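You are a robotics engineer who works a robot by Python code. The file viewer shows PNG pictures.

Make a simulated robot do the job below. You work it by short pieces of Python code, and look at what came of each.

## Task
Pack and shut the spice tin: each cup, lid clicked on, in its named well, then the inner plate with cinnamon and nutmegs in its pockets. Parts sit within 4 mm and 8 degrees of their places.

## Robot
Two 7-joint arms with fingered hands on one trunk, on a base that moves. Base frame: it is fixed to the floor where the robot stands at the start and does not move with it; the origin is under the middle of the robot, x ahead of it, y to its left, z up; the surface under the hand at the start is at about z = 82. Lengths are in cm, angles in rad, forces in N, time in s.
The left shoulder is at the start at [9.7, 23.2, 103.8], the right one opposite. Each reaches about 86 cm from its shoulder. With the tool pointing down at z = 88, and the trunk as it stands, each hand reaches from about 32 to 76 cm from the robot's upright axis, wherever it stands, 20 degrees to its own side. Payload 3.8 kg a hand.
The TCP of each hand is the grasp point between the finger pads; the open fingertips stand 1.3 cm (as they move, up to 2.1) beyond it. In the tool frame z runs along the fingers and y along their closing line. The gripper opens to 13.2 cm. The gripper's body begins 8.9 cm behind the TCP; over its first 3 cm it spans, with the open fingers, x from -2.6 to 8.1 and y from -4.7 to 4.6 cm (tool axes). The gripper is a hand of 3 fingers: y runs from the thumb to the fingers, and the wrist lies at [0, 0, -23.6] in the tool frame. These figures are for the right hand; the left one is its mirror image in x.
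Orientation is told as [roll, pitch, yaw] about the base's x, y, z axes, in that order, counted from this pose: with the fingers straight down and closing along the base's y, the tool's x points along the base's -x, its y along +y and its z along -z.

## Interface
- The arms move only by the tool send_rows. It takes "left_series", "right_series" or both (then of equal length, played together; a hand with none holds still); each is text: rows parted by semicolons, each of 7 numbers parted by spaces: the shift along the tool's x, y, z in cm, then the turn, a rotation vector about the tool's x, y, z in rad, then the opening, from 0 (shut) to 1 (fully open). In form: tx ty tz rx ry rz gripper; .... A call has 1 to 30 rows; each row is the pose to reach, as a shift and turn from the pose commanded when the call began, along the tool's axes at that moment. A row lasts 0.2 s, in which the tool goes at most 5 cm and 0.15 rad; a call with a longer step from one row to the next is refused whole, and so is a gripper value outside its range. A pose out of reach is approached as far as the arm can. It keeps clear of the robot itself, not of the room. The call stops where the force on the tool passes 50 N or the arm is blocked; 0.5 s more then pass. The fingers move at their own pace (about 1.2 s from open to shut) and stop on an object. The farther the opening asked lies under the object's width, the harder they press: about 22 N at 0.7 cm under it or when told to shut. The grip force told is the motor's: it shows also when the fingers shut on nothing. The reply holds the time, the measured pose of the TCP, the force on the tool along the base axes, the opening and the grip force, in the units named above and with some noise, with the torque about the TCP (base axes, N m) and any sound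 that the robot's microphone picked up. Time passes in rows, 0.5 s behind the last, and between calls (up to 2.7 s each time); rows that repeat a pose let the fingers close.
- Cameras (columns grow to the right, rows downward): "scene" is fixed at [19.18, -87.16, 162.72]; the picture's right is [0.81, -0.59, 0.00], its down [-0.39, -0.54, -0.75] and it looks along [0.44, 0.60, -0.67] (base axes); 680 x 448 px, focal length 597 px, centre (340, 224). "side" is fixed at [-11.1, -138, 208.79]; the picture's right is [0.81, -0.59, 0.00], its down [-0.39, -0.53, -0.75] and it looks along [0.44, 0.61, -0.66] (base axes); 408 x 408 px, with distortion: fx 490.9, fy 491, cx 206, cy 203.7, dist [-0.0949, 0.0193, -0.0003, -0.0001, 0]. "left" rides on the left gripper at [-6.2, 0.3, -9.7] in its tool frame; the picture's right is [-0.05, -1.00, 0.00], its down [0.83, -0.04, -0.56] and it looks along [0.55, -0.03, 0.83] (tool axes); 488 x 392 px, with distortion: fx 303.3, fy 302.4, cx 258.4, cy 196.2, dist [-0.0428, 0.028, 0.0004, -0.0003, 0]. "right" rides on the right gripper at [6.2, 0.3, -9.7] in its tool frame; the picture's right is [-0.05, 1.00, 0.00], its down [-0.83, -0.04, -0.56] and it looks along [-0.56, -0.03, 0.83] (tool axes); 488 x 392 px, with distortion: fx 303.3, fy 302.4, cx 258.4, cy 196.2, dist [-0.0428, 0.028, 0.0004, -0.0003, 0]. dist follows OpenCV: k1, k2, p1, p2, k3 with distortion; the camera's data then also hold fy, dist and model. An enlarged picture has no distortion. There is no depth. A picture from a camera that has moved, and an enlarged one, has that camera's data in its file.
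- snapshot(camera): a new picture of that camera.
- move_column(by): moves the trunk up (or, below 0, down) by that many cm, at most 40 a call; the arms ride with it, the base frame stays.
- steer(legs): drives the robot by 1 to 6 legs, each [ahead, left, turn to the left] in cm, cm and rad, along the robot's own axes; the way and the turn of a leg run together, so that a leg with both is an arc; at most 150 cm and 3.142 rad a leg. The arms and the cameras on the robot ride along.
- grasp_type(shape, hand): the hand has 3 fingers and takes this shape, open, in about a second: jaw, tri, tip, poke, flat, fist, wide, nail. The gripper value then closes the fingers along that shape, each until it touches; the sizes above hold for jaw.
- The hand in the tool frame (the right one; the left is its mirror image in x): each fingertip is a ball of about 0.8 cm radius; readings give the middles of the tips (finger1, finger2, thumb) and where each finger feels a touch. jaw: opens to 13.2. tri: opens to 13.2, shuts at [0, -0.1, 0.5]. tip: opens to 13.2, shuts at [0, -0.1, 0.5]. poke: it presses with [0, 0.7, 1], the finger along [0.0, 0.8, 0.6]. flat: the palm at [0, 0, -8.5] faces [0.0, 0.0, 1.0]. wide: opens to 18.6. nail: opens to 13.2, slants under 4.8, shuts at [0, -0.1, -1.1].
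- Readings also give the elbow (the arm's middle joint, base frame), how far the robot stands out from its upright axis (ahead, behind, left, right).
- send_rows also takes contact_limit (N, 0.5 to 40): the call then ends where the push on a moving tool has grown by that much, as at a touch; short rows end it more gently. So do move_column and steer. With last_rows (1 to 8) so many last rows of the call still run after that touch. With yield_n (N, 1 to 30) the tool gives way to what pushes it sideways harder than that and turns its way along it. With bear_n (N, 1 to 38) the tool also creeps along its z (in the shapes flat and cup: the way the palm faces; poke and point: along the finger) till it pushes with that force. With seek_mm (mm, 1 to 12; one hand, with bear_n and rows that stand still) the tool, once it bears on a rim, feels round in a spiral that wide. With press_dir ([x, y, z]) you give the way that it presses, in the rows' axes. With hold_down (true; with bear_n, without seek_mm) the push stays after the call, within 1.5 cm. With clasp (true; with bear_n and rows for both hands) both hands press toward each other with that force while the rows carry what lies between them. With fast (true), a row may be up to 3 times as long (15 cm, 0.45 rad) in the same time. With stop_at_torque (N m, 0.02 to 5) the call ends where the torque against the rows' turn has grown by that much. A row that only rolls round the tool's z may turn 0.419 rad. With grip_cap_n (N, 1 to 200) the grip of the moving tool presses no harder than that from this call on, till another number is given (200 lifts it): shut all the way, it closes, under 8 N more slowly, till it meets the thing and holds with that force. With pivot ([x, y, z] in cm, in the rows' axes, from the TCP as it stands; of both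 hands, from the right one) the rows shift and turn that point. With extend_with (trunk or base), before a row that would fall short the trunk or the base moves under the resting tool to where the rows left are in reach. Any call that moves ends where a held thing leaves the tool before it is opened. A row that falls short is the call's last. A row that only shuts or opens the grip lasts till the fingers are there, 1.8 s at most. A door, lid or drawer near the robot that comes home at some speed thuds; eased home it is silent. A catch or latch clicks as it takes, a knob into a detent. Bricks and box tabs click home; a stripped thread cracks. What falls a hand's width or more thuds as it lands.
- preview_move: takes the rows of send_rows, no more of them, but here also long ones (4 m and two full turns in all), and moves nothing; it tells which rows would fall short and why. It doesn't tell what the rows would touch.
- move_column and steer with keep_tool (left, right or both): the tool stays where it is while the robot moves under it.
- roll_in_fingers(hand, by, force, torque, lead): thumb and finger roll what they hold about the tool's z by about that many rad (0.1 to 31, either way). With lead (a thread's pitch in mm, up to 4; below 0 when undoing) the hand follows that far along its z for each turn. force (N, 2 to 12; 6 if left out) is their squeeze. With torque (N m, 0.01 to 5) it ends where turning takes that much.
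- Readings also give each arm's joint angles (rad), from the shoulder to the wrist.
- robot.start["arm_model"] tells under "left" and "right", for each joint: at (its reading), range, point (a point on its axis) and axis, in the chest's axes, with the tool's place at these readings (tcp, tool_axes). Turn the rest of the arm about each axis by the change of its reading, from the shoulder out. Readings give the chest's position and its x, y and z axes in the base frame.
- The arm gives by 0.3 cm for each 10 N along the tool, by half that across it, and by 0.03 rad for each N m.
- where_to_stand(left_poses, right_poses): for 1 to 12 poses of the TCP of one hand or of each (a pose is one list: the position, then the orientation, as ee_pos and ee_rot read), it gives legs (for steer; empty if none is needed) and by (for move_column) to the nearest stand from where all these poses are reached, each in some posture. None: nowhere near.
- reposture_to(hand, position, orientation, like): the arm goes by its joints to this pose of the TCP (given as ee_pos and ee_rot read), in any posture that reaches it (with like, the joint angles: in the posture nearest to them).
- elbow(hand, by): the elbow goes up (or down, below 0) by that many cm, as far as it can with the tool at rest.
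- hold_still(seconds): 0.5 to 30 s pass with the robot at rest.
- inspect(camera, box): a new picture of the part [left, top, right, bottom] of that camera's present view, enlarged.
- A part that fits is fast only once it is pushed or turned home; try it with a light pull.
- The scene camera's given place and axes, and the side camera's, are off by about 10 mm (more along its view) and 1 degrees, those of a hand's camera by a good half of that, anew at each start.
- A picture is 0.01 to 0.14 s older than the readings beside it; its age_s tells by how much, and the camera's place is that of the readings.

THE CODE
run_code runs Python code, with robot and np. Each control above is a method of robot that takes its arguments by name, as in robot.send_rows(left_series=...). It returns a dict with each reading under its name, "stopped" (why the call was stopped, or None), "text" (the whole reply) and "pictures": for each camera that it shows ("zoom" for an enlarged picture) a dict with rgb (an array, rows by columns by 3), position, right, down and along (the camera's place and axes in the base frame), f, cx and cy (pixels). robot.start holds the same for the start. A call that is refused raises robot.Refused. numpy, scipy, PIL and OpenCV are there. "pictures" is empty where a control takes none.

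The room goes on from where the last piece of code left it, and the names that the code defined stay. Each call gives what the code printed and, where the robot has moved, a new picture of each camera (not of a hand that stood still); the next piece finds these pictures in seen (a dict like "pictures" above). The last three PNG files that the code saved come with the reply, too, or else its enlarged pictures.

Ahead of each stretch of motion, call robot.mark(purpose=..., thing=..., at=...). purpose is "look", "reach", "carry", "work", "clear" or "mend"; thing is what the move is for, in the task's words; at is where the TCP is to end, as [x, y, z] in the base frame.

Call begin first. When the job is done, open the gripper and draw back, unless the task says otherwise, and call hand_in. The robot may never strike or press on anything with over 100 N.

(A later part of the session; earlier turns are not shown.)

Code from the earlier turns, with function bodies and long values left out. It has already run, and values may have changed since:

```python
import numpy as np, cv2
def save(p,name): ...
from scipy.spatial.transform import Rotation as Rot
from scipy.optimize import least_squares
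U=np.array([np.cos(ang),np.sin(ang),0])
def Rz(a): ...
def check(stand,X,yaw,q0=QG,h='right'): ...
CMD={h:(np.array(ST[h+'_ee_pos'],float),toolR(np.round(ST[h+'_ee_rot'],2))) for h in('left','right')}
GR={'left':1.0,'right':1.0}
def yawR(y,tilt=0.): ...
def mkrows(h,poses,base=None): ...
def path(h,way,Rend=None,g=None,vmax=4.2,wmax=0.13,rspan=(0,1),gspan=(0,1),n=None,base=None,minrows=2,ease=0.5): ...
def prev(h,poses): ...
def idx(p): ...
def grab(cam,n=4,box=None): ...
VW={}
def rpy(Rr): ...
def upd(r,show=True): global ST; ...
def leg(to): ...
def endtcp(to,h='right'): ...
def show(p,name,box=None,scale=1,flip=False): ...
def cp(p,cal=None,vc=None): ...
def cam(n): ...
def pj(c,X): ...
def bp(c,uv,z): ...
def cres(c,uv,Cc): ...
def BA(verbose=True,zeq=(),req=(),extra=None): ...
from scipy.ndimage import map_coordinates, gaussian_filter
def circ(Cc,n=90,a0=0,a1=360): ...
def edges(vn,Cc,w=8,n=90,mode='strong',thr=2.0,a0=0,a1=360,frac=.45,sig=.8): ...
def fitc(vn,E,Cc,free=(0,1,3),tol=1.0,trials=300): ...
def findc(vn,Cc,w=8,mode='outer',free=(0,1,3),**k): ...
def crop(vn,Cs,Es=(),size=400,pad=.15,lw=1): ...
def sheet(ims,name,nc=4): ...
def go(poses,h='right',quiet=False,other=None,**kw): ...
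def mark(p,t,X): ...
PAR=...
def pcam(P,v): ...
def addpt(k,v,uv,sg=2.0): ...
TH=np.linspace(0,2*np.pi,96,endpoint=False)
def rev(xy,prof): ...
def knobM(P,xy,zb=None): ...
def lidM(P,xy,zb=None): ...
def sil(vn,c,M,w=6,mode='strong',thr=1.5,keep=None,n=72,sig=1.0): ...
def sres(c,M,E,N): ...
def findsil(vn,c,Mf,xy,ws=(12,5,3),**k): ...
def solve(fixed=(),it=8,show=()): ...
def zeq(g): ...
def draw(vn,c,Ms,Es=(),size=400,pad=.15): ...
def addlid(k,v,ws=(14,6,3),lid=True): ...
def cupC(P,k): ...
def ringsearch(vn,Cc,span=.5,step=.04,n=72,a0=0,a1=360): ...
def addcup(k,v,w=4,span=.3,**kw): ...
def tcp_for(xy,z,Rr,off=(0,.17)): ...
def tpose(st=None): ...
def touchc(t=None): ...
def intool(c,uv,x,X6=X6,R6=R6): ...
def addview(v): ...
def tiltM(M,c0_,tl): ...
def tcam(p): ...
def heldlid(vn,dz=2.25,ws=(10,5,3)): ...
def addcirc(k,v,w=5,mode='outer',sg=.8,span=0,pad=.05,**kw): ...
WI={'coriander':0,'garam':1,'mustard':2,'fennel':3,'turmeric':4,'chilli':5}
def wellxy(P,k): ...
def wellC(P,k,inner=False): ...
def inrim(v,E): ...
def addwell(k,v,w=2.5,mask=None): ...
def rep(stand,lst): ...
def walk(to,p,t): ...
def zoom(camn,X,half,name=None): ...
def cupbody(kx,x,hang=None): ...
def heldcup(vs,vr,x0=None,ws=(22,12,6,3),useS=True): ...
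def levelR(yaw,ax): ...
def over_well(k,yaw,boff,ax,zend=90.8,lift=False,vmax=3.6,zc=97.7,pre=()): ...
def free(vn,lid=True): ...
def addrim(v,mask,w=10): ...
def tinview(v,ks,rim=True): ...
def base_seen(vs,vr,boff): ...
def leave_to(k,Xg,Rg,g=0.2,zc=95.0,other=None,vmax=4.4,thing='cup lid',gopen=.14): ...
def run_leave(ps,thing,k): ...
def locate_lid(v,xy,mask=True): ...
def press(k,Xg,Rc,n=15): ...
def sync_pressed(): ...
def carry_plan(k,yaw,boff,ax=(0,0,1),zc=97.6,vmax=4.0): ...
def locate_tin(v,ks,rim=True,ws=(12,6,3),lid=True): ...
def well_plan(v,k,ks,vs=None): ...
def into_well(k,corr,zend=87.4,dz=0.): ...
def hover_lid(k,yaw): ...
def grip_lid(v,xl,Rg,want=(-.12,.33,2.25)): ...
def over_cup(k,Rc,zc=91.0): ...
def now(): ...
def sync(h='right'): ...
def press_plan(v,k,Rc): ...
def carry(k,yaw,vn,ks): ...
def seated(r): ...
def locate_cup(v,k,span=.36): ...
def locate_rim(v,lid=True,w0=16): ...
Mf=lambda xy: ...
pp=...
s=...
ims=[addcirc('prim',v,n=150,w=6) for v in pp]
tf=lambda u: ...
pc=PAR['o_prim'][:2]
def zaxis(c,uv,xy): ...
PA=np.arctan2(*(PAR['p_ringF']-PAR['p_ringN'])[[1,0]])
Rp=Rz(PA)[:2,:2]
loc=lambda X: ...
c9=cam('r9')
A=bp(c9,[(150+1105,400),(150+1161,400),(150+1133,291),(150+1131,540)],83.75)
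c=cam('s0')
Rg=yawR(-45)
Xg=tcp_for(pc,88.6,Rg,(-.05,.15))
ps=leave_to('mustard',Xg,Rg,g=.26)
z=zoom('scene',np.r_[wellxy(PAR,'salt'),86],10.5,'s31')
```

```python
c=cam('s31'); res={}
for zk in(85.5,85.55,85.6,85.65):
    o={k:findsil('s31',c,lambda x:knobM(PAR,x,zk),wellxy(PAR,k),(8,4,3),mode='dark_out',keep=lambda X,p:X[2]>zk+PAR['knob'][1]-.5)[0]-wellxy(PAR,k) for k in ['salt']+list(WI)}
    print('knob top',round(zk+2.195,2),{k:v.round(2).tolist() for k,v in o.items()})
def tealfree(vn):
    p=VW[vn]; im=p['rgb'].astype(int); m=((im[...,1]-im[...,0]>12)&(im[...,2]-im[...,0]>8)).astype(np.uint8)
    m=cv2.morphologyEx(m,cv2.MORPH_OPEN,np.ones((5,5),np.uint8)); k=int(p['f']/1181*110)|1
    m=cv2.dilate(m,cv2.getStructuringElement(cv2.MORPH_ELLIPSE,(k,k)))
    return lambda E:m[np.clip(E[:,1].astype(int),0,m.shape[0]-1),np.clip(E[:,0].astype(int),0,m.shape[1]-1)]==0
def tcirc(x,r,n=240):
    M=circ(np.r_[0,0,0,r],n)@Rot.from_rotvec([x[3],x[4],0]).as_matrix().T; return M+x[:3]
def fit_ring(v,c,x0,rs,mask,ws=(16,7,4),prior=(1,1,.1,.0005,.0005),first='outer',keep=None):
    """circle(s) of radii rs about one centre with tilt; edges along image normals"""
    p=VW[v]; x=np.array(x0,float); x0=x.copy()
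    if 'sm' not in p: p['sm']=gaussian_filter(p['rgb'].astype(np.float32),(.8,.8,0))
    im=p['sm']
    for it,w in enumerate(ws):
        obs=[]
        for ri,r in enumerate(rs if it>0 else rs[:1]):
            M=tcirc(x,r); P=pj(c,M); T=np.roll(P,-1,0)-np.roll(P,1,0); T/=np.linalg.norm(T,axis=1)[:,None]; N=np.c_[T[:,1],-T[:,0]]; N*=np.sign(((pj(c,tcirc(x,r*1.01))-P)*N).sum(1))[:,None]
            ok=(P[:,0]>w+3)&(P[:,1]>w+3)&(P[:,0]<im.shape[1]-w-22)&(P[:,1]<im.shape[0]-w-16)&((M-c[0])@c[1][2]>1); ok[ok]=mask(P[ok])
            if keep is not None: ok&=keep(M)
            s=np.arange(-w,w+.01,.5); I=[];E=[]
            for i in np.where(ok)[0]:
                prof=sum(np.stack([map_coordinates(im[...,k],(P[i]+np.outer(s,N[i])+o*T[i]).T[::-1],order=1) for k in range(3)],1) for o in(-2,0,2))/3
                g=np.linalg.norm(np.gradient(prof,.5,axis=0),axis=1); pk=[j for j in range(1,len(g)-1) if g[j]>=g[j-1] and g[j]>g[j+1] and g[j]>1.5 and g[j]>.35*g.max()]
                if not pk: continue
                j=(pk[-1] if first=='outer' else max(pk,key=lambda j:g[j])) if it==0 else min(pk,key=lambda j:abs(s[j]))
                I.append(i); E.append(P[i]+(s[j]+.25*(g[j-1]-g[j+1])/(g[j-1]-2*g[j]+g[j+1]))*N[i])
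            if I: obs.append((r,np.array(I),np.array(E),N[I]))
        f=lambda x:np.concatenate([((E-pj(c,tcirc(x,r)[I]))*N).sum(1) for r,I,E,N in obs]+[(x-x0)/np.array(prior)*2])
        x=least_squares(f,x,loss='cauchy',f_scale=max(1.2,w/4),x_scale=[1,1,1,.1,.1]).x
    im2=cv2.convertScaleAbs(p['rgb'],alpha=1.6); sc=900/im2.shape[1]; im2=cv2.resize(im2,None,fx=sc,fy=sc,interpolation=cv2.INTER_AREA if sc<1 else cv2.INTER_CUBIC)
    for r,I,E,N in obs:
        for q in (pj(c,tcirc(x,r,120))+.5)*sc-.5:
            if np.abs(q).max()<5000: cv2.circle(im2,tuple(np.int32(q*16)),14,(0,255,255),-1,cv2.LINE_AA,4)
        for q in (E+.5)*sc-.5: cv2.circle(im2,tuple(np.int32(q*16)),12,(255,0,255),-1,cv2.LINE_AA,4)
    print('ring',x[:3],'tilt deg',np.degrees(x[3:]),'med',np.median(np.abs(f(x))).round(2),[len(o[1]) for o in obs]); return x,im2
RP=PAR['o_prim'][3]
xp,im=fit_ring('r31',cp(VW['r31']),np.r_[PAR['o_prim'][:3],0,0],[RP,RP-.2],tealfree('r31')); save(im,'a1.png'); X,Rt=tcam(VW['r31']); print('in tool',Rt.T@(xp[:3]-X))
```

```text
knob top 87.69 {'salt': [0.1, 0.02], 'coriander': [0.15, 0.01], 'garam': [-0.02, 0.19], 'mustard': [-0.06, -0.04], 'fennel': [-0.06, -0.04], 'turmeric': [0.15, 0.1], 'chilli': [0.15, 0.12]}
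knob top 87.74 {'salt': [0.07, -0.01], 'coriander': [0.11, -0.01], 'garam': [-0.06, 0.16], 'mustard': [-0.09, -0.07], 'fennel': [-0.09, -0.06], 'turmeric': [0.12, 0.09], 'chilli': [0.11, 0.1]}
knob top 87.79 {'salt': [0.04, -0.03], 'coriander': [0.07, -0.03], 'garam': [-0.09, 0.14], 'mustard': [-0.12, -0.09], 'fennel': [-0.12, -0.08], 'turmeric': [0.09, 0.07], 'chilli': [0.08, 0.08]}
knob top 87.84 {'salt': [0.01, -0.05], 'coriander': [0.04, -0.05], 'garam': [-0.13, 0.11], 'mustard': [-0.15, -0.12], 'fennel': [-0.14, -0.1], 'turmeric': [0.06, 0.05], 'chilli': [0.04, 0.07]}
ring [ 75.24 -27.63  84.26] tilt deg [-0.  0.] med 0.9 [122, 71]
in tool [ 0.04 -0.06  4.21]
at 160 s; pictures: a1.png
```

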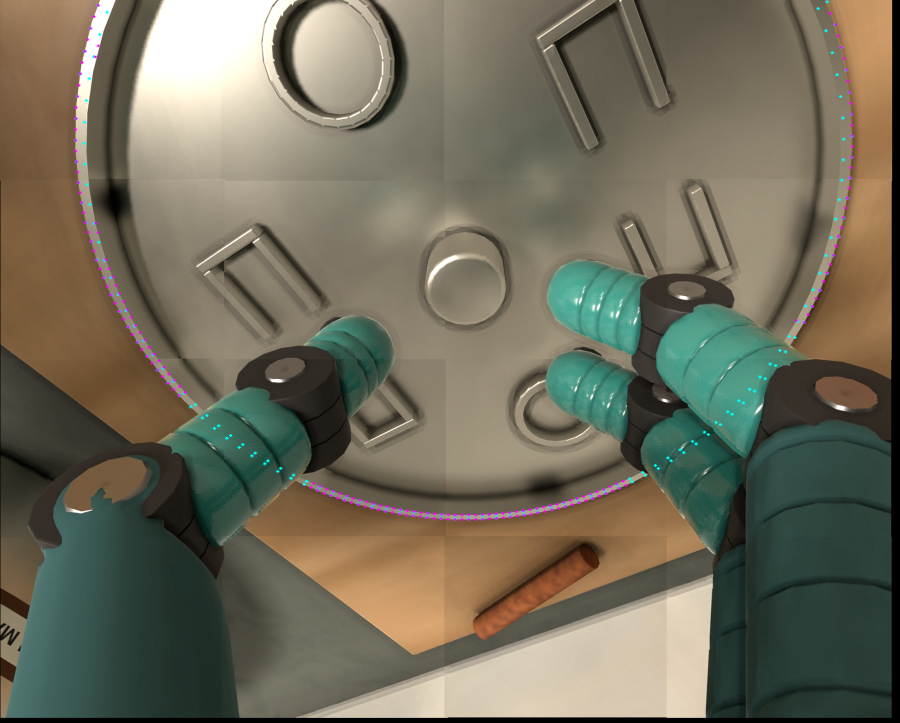

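```python
def grip_at(v,xl,Rg,want,thing,g=None,**kw):
    Xv,Rv=tcam(VW[v]); rel=Rv.T@(xl-Xv); sync(); X0,R_=CMD['right']; Xg=X0+R_@rel-Rg@np.array(want)
    ps=path('right',[Xg],Rg,g=GR['right'] if g is None else g,vmax=1.6,ease=1.0,rspan=(0,.7))+[(Xg,Rg,0.0),(Xg,Rg,0.0)]
    mark('reach',thing,Xg); r=go(ps,**kw); print(Xg,now()[0]); return r
r=grip_at('r31',xp[:3],Rg,(-.1,.28,.85),'inner plate')
VW['r32']=grab('right',3); xp,im=fit_ring('r32',cp(VW['r32']),np.r_[PAR['o_prim'][:3],0,0],[RP],tealfree('r32')); save(im,'a1.png'); X,Rt=tcam(VW['r32']); print('in tool',Rt.T@(xp[:3]-X))
```

```text
t 163.0 stopped None | pos [74.72, -27.89, 85.07] rot [0.001, 0.003, -0.782] F [-1.1, -0.7, 0.3] T [0.0, -0.03, 0.01] gap 1.21 grip 20.4
   q [1.871, 1.854, -1.374, 1.726, 1.813, -1.47, -0.031] tips [[1.19, 1.29, 0.49], [-1.17, 1.51, 0.56], [-0.04, -1.37, 0.42]]
    {'left_mean force': [-0.08, -0.09, -0.03], 'right_mean force': [0.02, 0.13, 0.15], 'right_touch': [[0.71, 1.01, 0.5], [-0.79, 1.11, 0.49], [-0.09, -0.86, 0.36]], "right joints allow a turn about the tool's z of": [2.967, -2.967], 'stops so far': 1}
[ 74.87 -27.84  85.03] [ 74.77 -27.87  85.12]
ring [ 75.2  -27.68  84.26] tilt deg [0. 0.] med 0.13 [84]
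in tool [-0.16  0.37  0.92]
at 163 s; pictures: scene, right, side, a1.png
```

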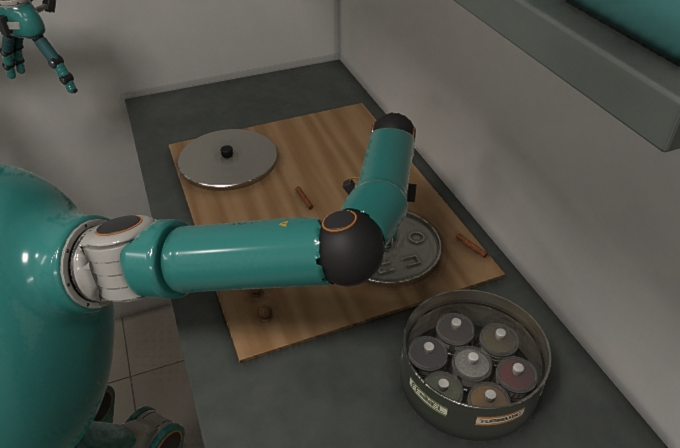

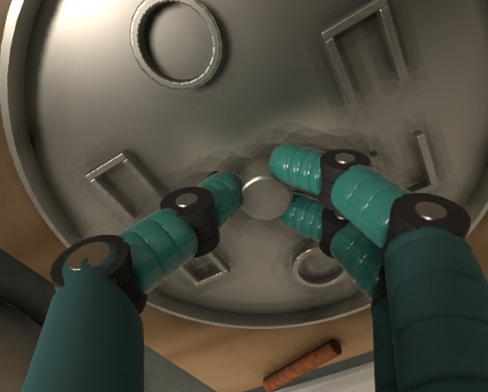

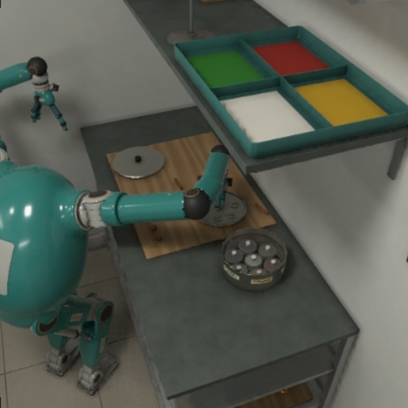

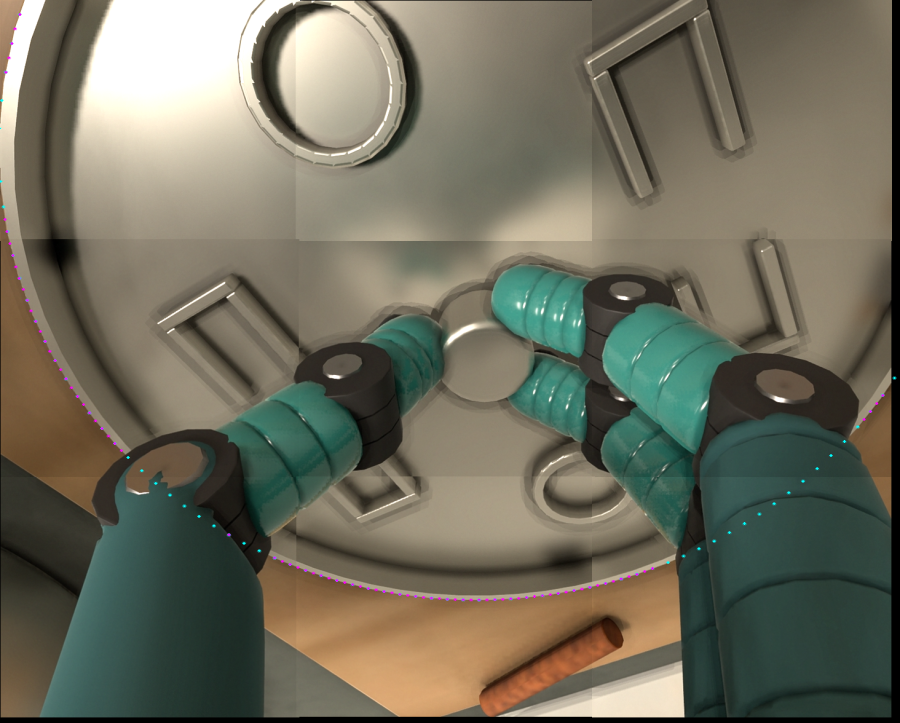

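```python
POFF=Rt.T@(xp[:3]-X); sync(); X0,R_=CMD['right']; tc=PAR['o_tinrim'][:2]; Rw=yawR(-22.6)
Xg=tcp_for(tc,94.0,Rw,POFF[:2]); d=(Xg-X0)[:2]; D_=np.linalg.norm(d); d/=D_
ps=path('right',[X0+[0,0,1.5],np.r_[X0[:2]+d*1.0,90],np.r_[X0[:2]+d*6,94.6],np.r_[X0[:2]+d*16,95.6],np.r_[X0[:2]+d*(D_-3),95.2],Xg],Rw,vmax=3.0,rspan=(.1,.9),ease=.85); r=prev('right',ps); print(np.array([p[0] for p in ps]))
if 'every row' in r['text']:
    mark('carry','inner plate',Xg); r=go(ps); print(Xg,now()[0])
    VW['r33']=grab('right',3); zoom('scene',np.r_[tc,90],11.5,'s33'); show(VW['s33'],'a2.png',scale=1.8)
    X,Rt=tcam(VW['r33']); xp,im=fit_ring('r33',cp(VW['r33']),np.r_[X+Rt@POFF,0,0],[RP],tealfree('r33'),ws=(40,12,4),prior=(.08,.08,.08,.1,.1)); save(im,'a1.png'); print('in tool',Rt.T@(xp[:3]-X))
```

```text
19 rows: every row is in reach
[[ 74.77 -27.87  85.67]
 [ 74.77 -27.87  86.67]
 [ 74.71 -28.09  88.1 ]
 [ 74.53 -28.72  89.77]
 [ 74.25 -29.75  91.52]
 [ 73.78 -31.44  93.36]
 [ 73.2  -33.52  94.57]
 [ 72.57 -35.82  95.01]
 [ 71.83 -38.47  95.35]
 [ 71.06 -41.25  95.55]
 [ 70.32 -43.92  95.6 ]
 [ 69.6  -46.5   95.57]
 [ 68.92 -48.96  95.51]
 [ 68.3  -51.2   95.42]
 [ 67.75 -53.18  95.3 ]
 [ 67.3  -54.83  95.17]
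 [ 66.94 -56.11  94.72]
 [ 66.69 -57.    94.25]
 [ 66.56 -57.48  94.  ]]
t 167.1 stopped None | pos [66.53, -57.65, 94.18] rot [0.0, -0.001, -0.398] F [0.1, -0.2, -1.4] T [0.03, 0.04, 0.01] gap 1.13 grip 22.3
   q [1.981, 2.334, -1.48, 1.346, 1.841, -1.709, -1.243] tips [[1.24, 1.28, 0.35], [-1.18, 1.48, 0.59], [0.03, -1.3, 0.47]]
    {'right_touch': [[0.63, 0.92, 0.53], [-0.81, 1.09, 0.65], [0.01, -0.66, 0.37]], "right joints allow a turn about the tool's z of": [4.363, -1.745], 'stops so far': 1}
[ 66.56 -57.48  94.  ] [ 66.54 -57.54  94.14]
ring [ 66.79 -57.37  93.03] tilt deg [-0.77  1.14] med 0.32 [72]
in tool [-0.19  0.15  1.08]
at 167 s; pictures: scene, right, side, a2.png, a1.png
```

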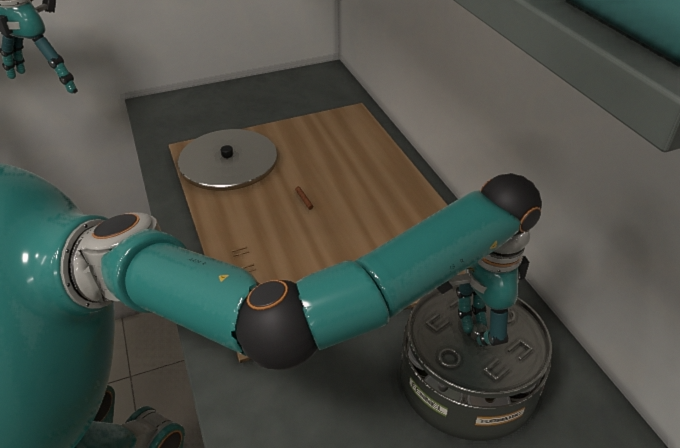

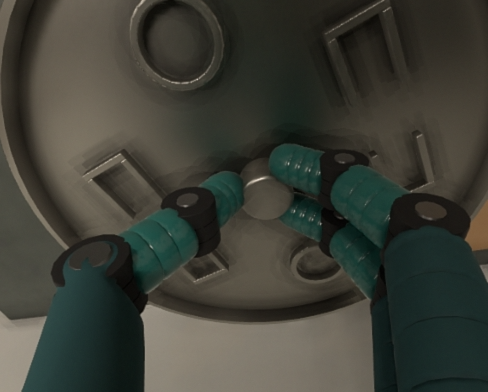

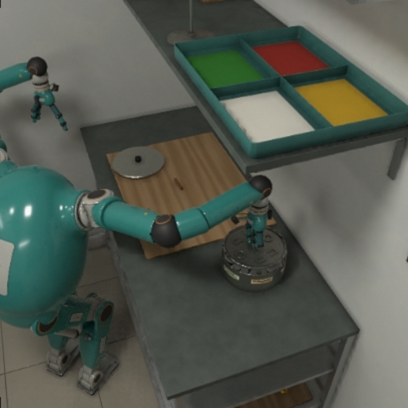

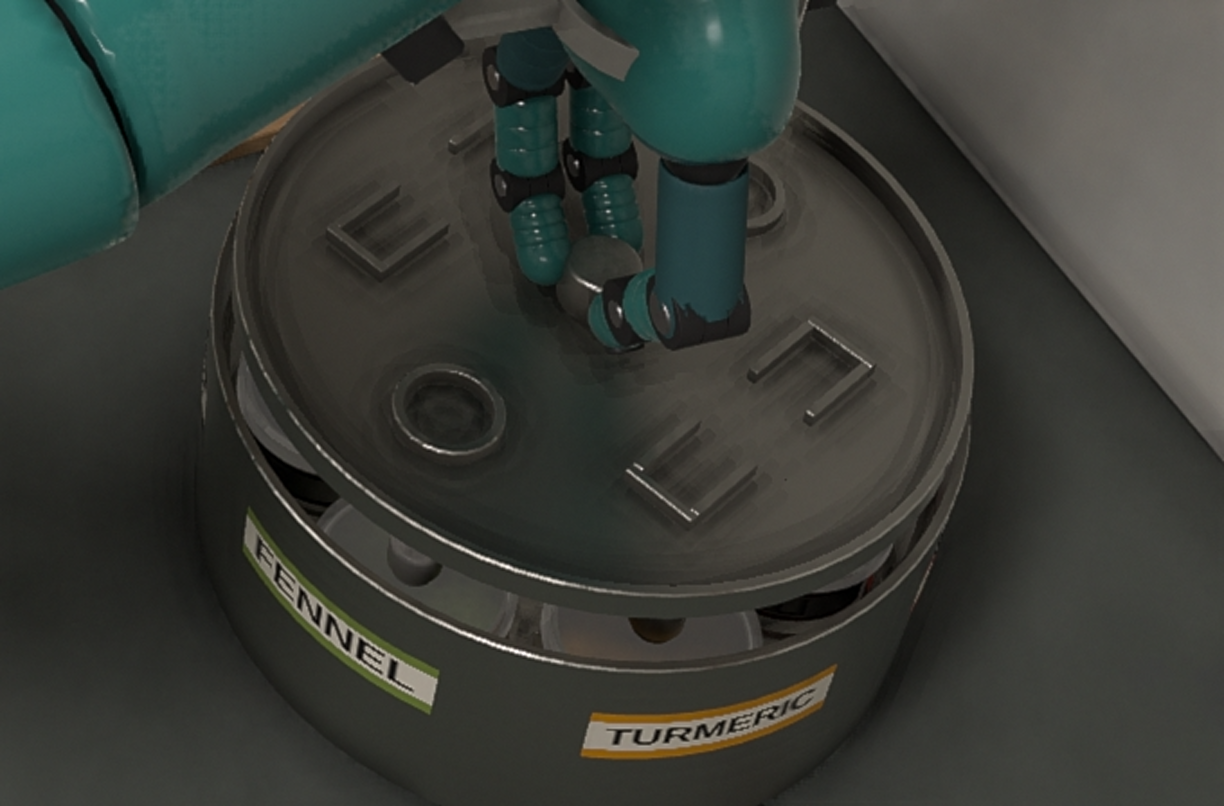

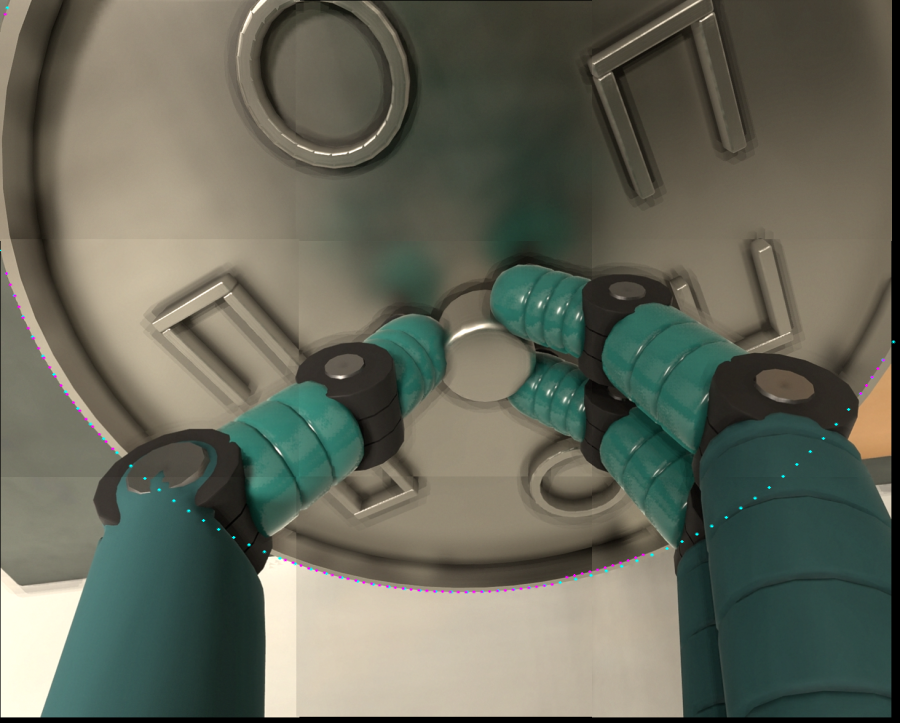

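```python
xh,im=fit_ring('r33',cp(VW['r33']),np.r_[X+Rt@(POFF+[0,-.02,0]),0,0],[RP],tealfree('r33'),ws=(40,12,4),prior=(.008,.008,.008,.1,.1))
Xn=now()[0]; pred=Xn+Rt@POFF; print('pred',pred)
ims=[]
for pz in(.02,.15):
    xs,im=fit_ring('s33',cam('s33'),np.r_[pred,xh[3:]],[RP,RP-.25],tealfree('s33'),ws=(8,4,3),prior=(1,1,pz,.01,.01)); ims.append(im)
xt,im=fit_ring('s33',cam('s33'),np.r_[PAR['o_tinrim'][:3],0,0],[10.714,10.51],tealfree('s33'),ws=(4,3),prior=(1,1,.01,.0005,.0005),keep=lambda M:(M[:,:2]-tc)@np.array([.6,.8])<-2); print('tin',tc)
sheet([ims[0],im],'a1.png',2)
```

```text
ring [ 66.83 -57.17  93.17] tilt deg [-0.86  1.9 ] med 0.14 [73]
pred [ 66.83 -57.26  93.22]
ring [ 66.88 -57.14  93.22] tilt deg [-1.52  1.69] med 0.86 [128, 128]
ring [ 66.02 -57.5   94.5 ] tilt deg [-0.91  2.58] med 0.68 [115, 126]
ring [ 66.8  -57.23  90.86] tilt deg [-0.  0.] med 0.69 [106, 100]
tin [ 66.85 -57.2 ]
at 167 s; pictures: a1.png
```

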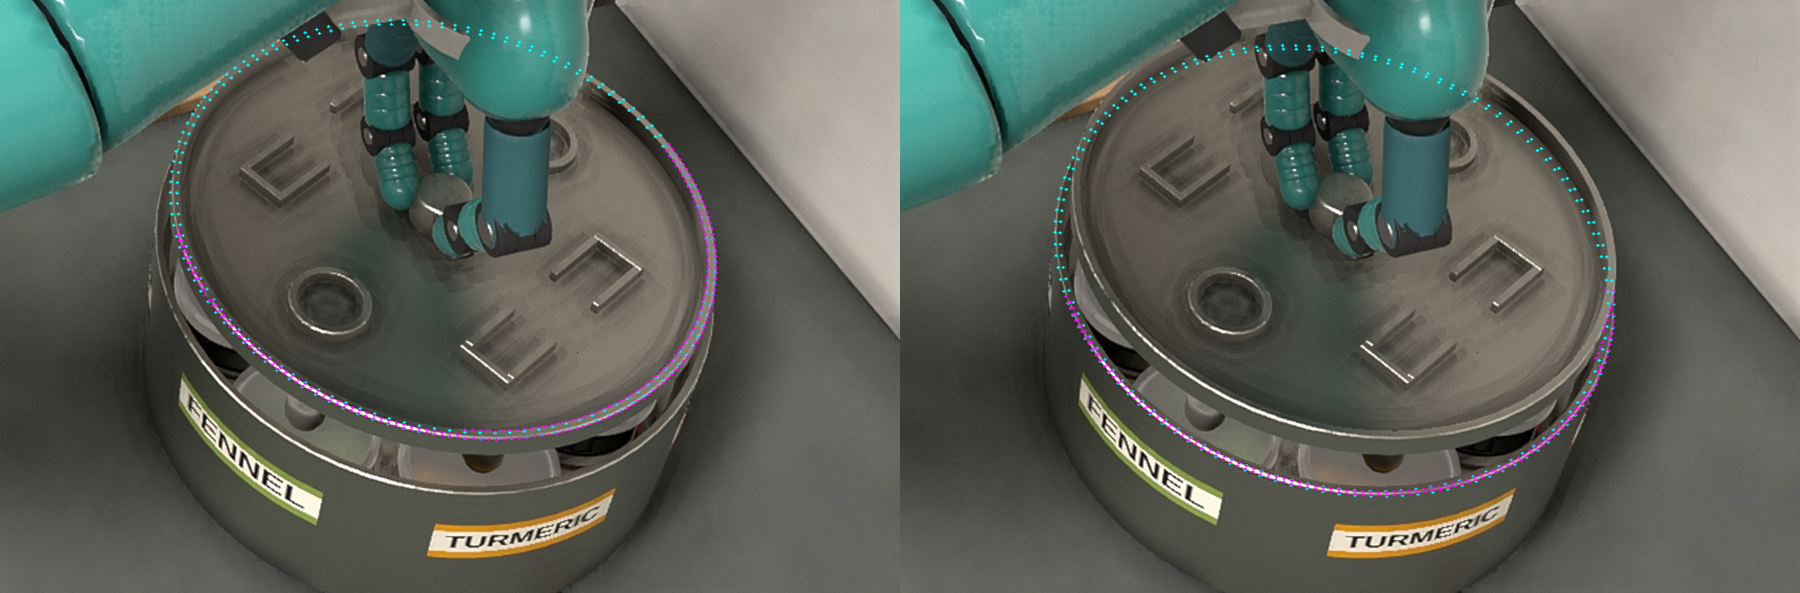

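```python
sync(); X0,R_=CMD['right']; Pc=X0+R_@POFF; tl=np.radians([-1.0,1.85,0]); Rl=Rot.from_rotvec(-tl).as_matrix()@R_
Pc[:2]+=np.array([-.02,-.03])
ps=[(np.r_[Pc[:2],z]-Rl@POFF,Rl,0) for z in(92.75,92.3,91.85,91.4,90.9,90.4,89.9,89.5,89.2,88.95,88.7)]
mark('carry','inner plate',ps[-2][0]); r=go(ps,contact_limit=4); X,Rt=now(); print(X,'plate rim centre',X+Rt@POFF)
zoom('scene',np.r_[tc,89],11.5,'s34'); show(VW['s34'],'a2.png',scale=1.8)
```

```text
t 169.8 stopped stopped in row 11 (right hand): the force on the tool changed by as much as was asked; the commanded pose now lies on the row's line, as far along as the tool got | pos [66.45, -57.63, 90.24] rot [0.024, -0.023, -0.398] F [-0.2, -0.1, -1.1] T [0.01, 0.0, 0.01] gap 1.12 grip 21.7
   q [2.04, 2.37, -1.625, 1.414, 1.85, -1.58, -1.237] tips [[1.23, 1.32, 0.5], [-1.17, 1.53, 0.5], [0.03, -1.3, 0.47]]
    {'right_touch': [[0.73, 0.96, 0.5], [-0.81, 1.07, 0.46], [-0.02, -0.64, 0.4]], "right joints allow a turn about the tool's z of": [4.363, -1.745], 'stops so far': 1, 'stopped in row 11 (right hand)': "the force on the tool changed by as much as was asked; the commanded pose now lies on the row's line, as far along as the tool got"}
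[ 66.5  -57.58  90.29] plate rim centre [ 66.82 -57.28  89.38]
at 170 s; pictures: scene, right, side, a2.png
```

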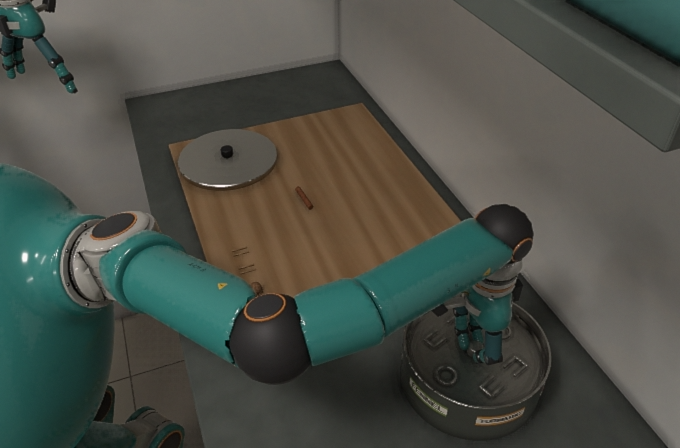

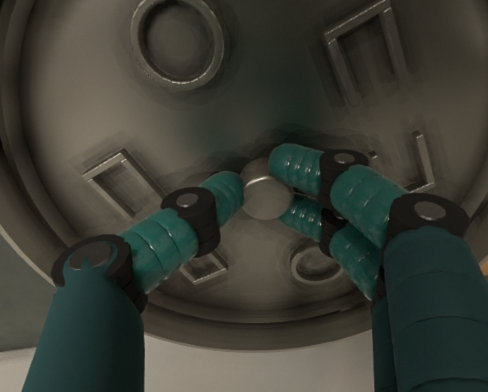

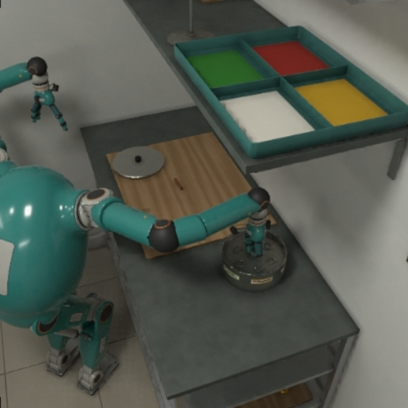

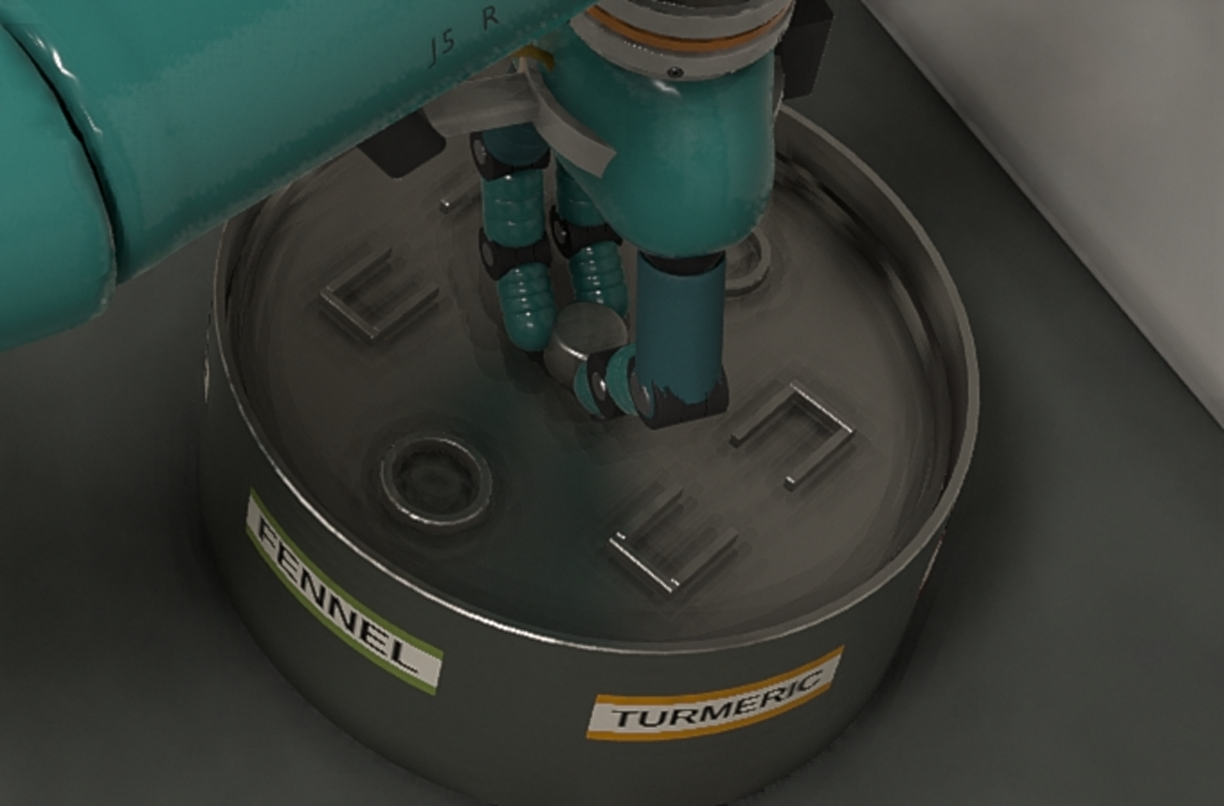

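```python
c=cam('r31'); A=bp(c,np.array([(480,1166),(800,1058),(1160,935)])/.75,82.1); print('wall foot r31',A,A@U)
c=cam('r0'); A0=bp(c,[(385,1178),(800,1234),(1660,1349)],82.1); print('r0',A0,A0@U)
c=cam('r3'); A3=bp(c,[(370,1128),(1385,922)],82.1); print('r3',A3@U)
c=cam('s0'); As=bp(c,[(783,0),(1170,460),(1599,968)],82.1); print('s0',As,As@U)
def stickM(x,r=.68,Ls=7.0):
    d=np.array([np.cos(x[3]),np.sin(x[3]),0]); n_=np.array([-d[1],d[0],0]); t=TH[::2]
    ring=r*(np.outer(np.cos(t),n_)+np.outer(np.sin(t),[0,0,1])); return np.vstack([x[:3]+d*s*Ls/2+ring for s in(-1,1)])
def stick_edges(v,c,M,w,mask=None):
    p=VW[v]
    if 'sm' not in p: p['sm']=gaussian_filter(p['rgb'].astype(np.float32),(.8,.8,0))
    im=p['sm']; Hh=cv2.convexHull(pj(c,M).astype(np.float32))[:,0].astype(float); cen=Hh.mean(0); E=[];NN=[]; s=np.arange(-w,w+.01,.5); Pm=np.linalg.norm(np.roll(Hh,-1,0)-Hh,axis=1); cum=np.r_[0,np.cumsum(Pm)]
    for a in np.linspace(0,cum[-1],90,endpoint=False):
        i=min(np.searchsorted(cum,a,'right')-1,len(Hh)-1); tt=(Hh[(i+1)%len(Hh)]-Hh[i])/max(Pm[i],1e-6); p0=Hh[i]+tt*(a-cum[i]); nn=np.array([tt[1],-tt[0]]); nn*=np.sign(nn@(p0-cen))
        if not(w+3<p0[0]<im.shape[1]-w-20 and w+3<p0[1]<im.shape[0]-w-15): continue
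        if mask is not None and not mask(p0[None])[0]: continue
        pr=sum(np.stack([map_coordinates(im[...,k],(p0+np.outer(s,nn)+o*tt).T[::-1],order=1) for k in range(3)],1) for o in(-2,0,2))/3
        g=-np.gradient((pr[:,0]+4)/(pr[:,1]+4),.5); j=np.argmax(g)
        if j in(0,len(g)-1) or g[j]<.02: continue
        E.append(p0+(s[j]+.25*(g[j-1]-g[j+1])/(g[j-1]-2*g[j]+g[j+1]))*nn); NN.append(nn)
    return np.array(E).reshape(-1,2),np.array(NN).reshape(-1,2)
def fit_stick(views,x0,dims=None,ws=(14,6,3),raw=False,zs=.03,mask=None):
    x=np.r_[x0,dims or SD]; x00=x.copy(); cs={v:(cp(VW[v]) if raw else cam(v)) for v in views}
    for w in ws:
        obs={v:stick_edges(v,cs[v],stickM(x,*x[4:]),w,mask) for v in views}
        f=lambda x:np.concatenate([sres(cs[v],stickM(x,*x[4:]),*obs[v]) for v in views]+[[(x[2]-x00[2])/zs*2],(x[4:]-x00[4:])/(.1 if dims else .002)])
        x=least_squares(f,x,loss='cauchy',f_scale=max(1,w/4)).x
    print('stick',x[:3],'deg',np.degrees(x[3]).round(1),'r,L',x[4:].round(3),'med',np.median(np.abs(f(x))).round(2),[len(o[0]) for o in obs.values()])
    return x,[draw(v,cs[v],[stickM(x,*x[4:])],[obs[v][0]],size=500) for v in views]
SD=(.68,7.0)
x2,i2=fit_stick(['r9','r31','s0'],[87.9,-37.7,83.85,np.radians(-88)],dims=SD,zs=.2); x1,i1=fit_stick(['r25','r28','s0'],[70.6,-6.2,83.85,np.radians(-100.7)],dims=SD,zs=.2); sheet(i2+i1,'a1.png',3); print(x2[:3]@U)
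```

```text
wall foot r31 [[ 87.88 -58.27  82.1 ]
 [ 91.97 -44.42  82.1 ]
 [ 95.48 -32.29  82.1 ]] [100.37 100.56 100.65]
r0 [[ 82.36 -77.73  82.1 ]
 [ 88.8  -55.27  82.1 ]
 [104.14  -1.46  82.1 ]] [100.32 100.45 100.65]
r3 [100.79 100.67]
s0 [[111.2   23.38  82.1 ]
 [ 96.81 -26.82  82.1 ]
 [ 87.   -61.29  82.1 ]] [100.72 100.46 100.34]
stick [ 87.9  -37.7   83.85] deg -88.0 r,L [0.68 7.  ] med 1.47 [10, 6, 20]
stick [70.65 -6.29 83.66] deg -101.5 r,L [0.56 7.07] med 0.91 [65, 82, 82]
94.82224124454996
at 170 s; pictures: a1.png
```

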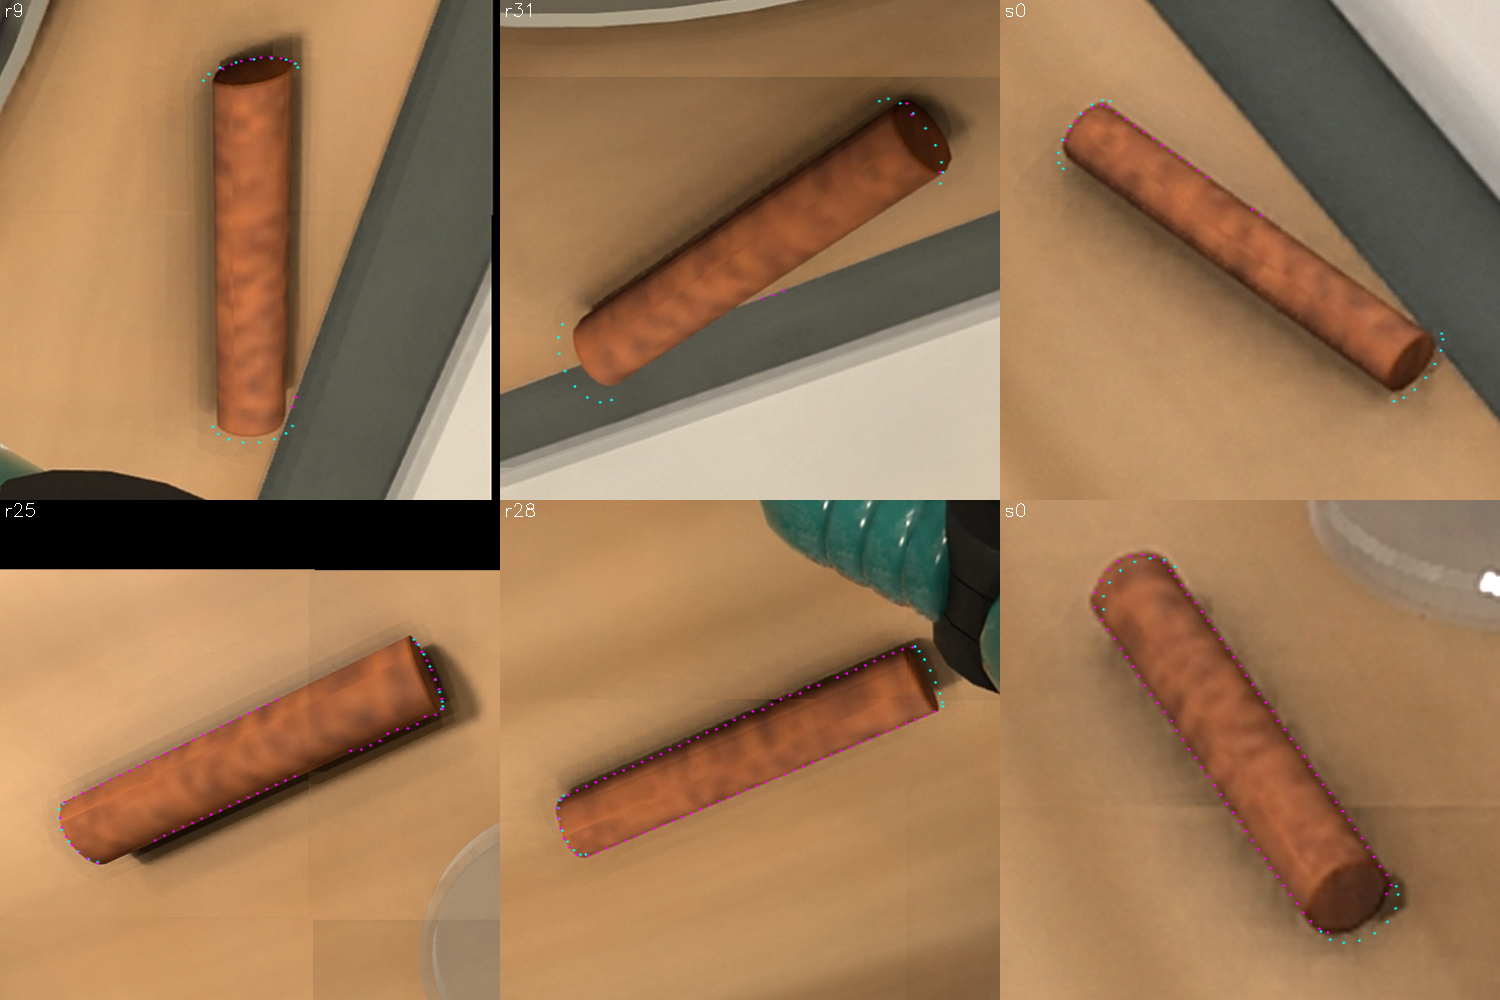

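```python
SD=(.57,7.0)
x2,i2=fit_stick(['r9','r31','s0'],[87.9,-37.7,83.74,np.radians(-88)],ws=(16,8,4,3)); x1,i1=fit_stick(['r25','r28','s0'],[70.65,-6.29,83.74,np.radians(-101.5)]); sheet(i2+i1,'a3.png',3)
def leave(Xg,Rg,g,gopen,zc,down=0.,vmax=4.4,rise=(.8,2.2)):
    sync(); X0,R_=CMD['right']; ps=[(X0-[0,0,down],R_,GR['right'])] if down else []
    ps+=[(X0-[0,0,down],R_,gopen)]+[(X0+[0,0,a],R_,gopen) for a in rise]
    X1=ps[-1][0]; d=Xg[:2]-X1[:2]; D_=np.linalg.norm(d); d/=D_; GR['right']=gopen
    way=[np.r_[X1[:2]+d*2.5,zc],np.r_[X1[:2]+d*min(17,D_*.6),zc+.2],np.r_[Xg[:2]-d*3,Xg[2]+2.8],Xg]; n0=len(ps)
    ps+=path('right',way,Rg,g=g,vmax=vmax,base=(X1,R_),rspan=(.03,.93),ease=.45)
    r=prev('right',ps)
    if 'every row' not in r['text']: raise Exception('short')
    return ps,n0+1
def run2(ps,n,what,thing):
    mark('clear',what,ps[n-1][0]); r=go(ps[:n],quiet=True)
    if r['stopped']: upd(r); return r
    mark('reach',thing,ps[-1][0]); return go(ps[n:])
Rg=yawR(np.degrees(x1[3])); Xg=tcp_for(x1[:2],87.6,Rg,(-.1,0))
ps,n=leave(Xg,Rg,.2,.21,94.6,down=.2)
r=run2(ps,n,'inner plate','cinnamon stick'); print(Xg,now()[0])
VW['r35']=grab('right',3,[0,0,488,260]); xs,ims=fit_stick(['r35'],x1[:4],raw=True,zs=.1,mask=tealfree('r35')); save(ims[0],'a1.png'); X,Rt=tcam(VW['r35']); print('in tool',Rt.T@(xs[:3]-X))
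zoom('scene',np.r_[tc,89],10.5,'s35'); show(VW['s35'],'a2.png',scale=2)
```

```text
stick [ 87.93 -37.65  83.83] deg -89.1 r,L [0.52 7.  ] med 0.29 [51, 76, 90]
stick [70.65 -6.27 83.67] deg -101.7 r,L [0.57 7.  ] med 0.78 [63, 82, 81]
20 rows: every row is in reach
t 175.3 stopped None | pos [70.38, -6.11, 87.6] rot [0.006, -0.003, -1.771] F [0.4, -0.1, -0.8] T [-0.01, 0.01, -0.03] gap 2.85 grip 0.1
   q [2.033, 1.379, -1.278, 1.775, 1.763, -1.623, 1.522] tips [[1.22, 2.26, 0.44], [-1.15, 2.21, 0.5], [0.03, -2.32, 0.42]]
    {"right joints allow a turn about the tool's z of": [1.396, -4.538], 'stops so far': 1}
[70.67 -6.18 87.6 ] [70.42 -6.08 87.65]
stick [70.64 -6.32 83.66] deg -102.4 r,L [0.57 7.  ] med 1.13 [59]
in tool [-0.19  0.22  4.04]
at 175 s; pictures: scene, right, side, a3.png, a1.png, a2.png
```

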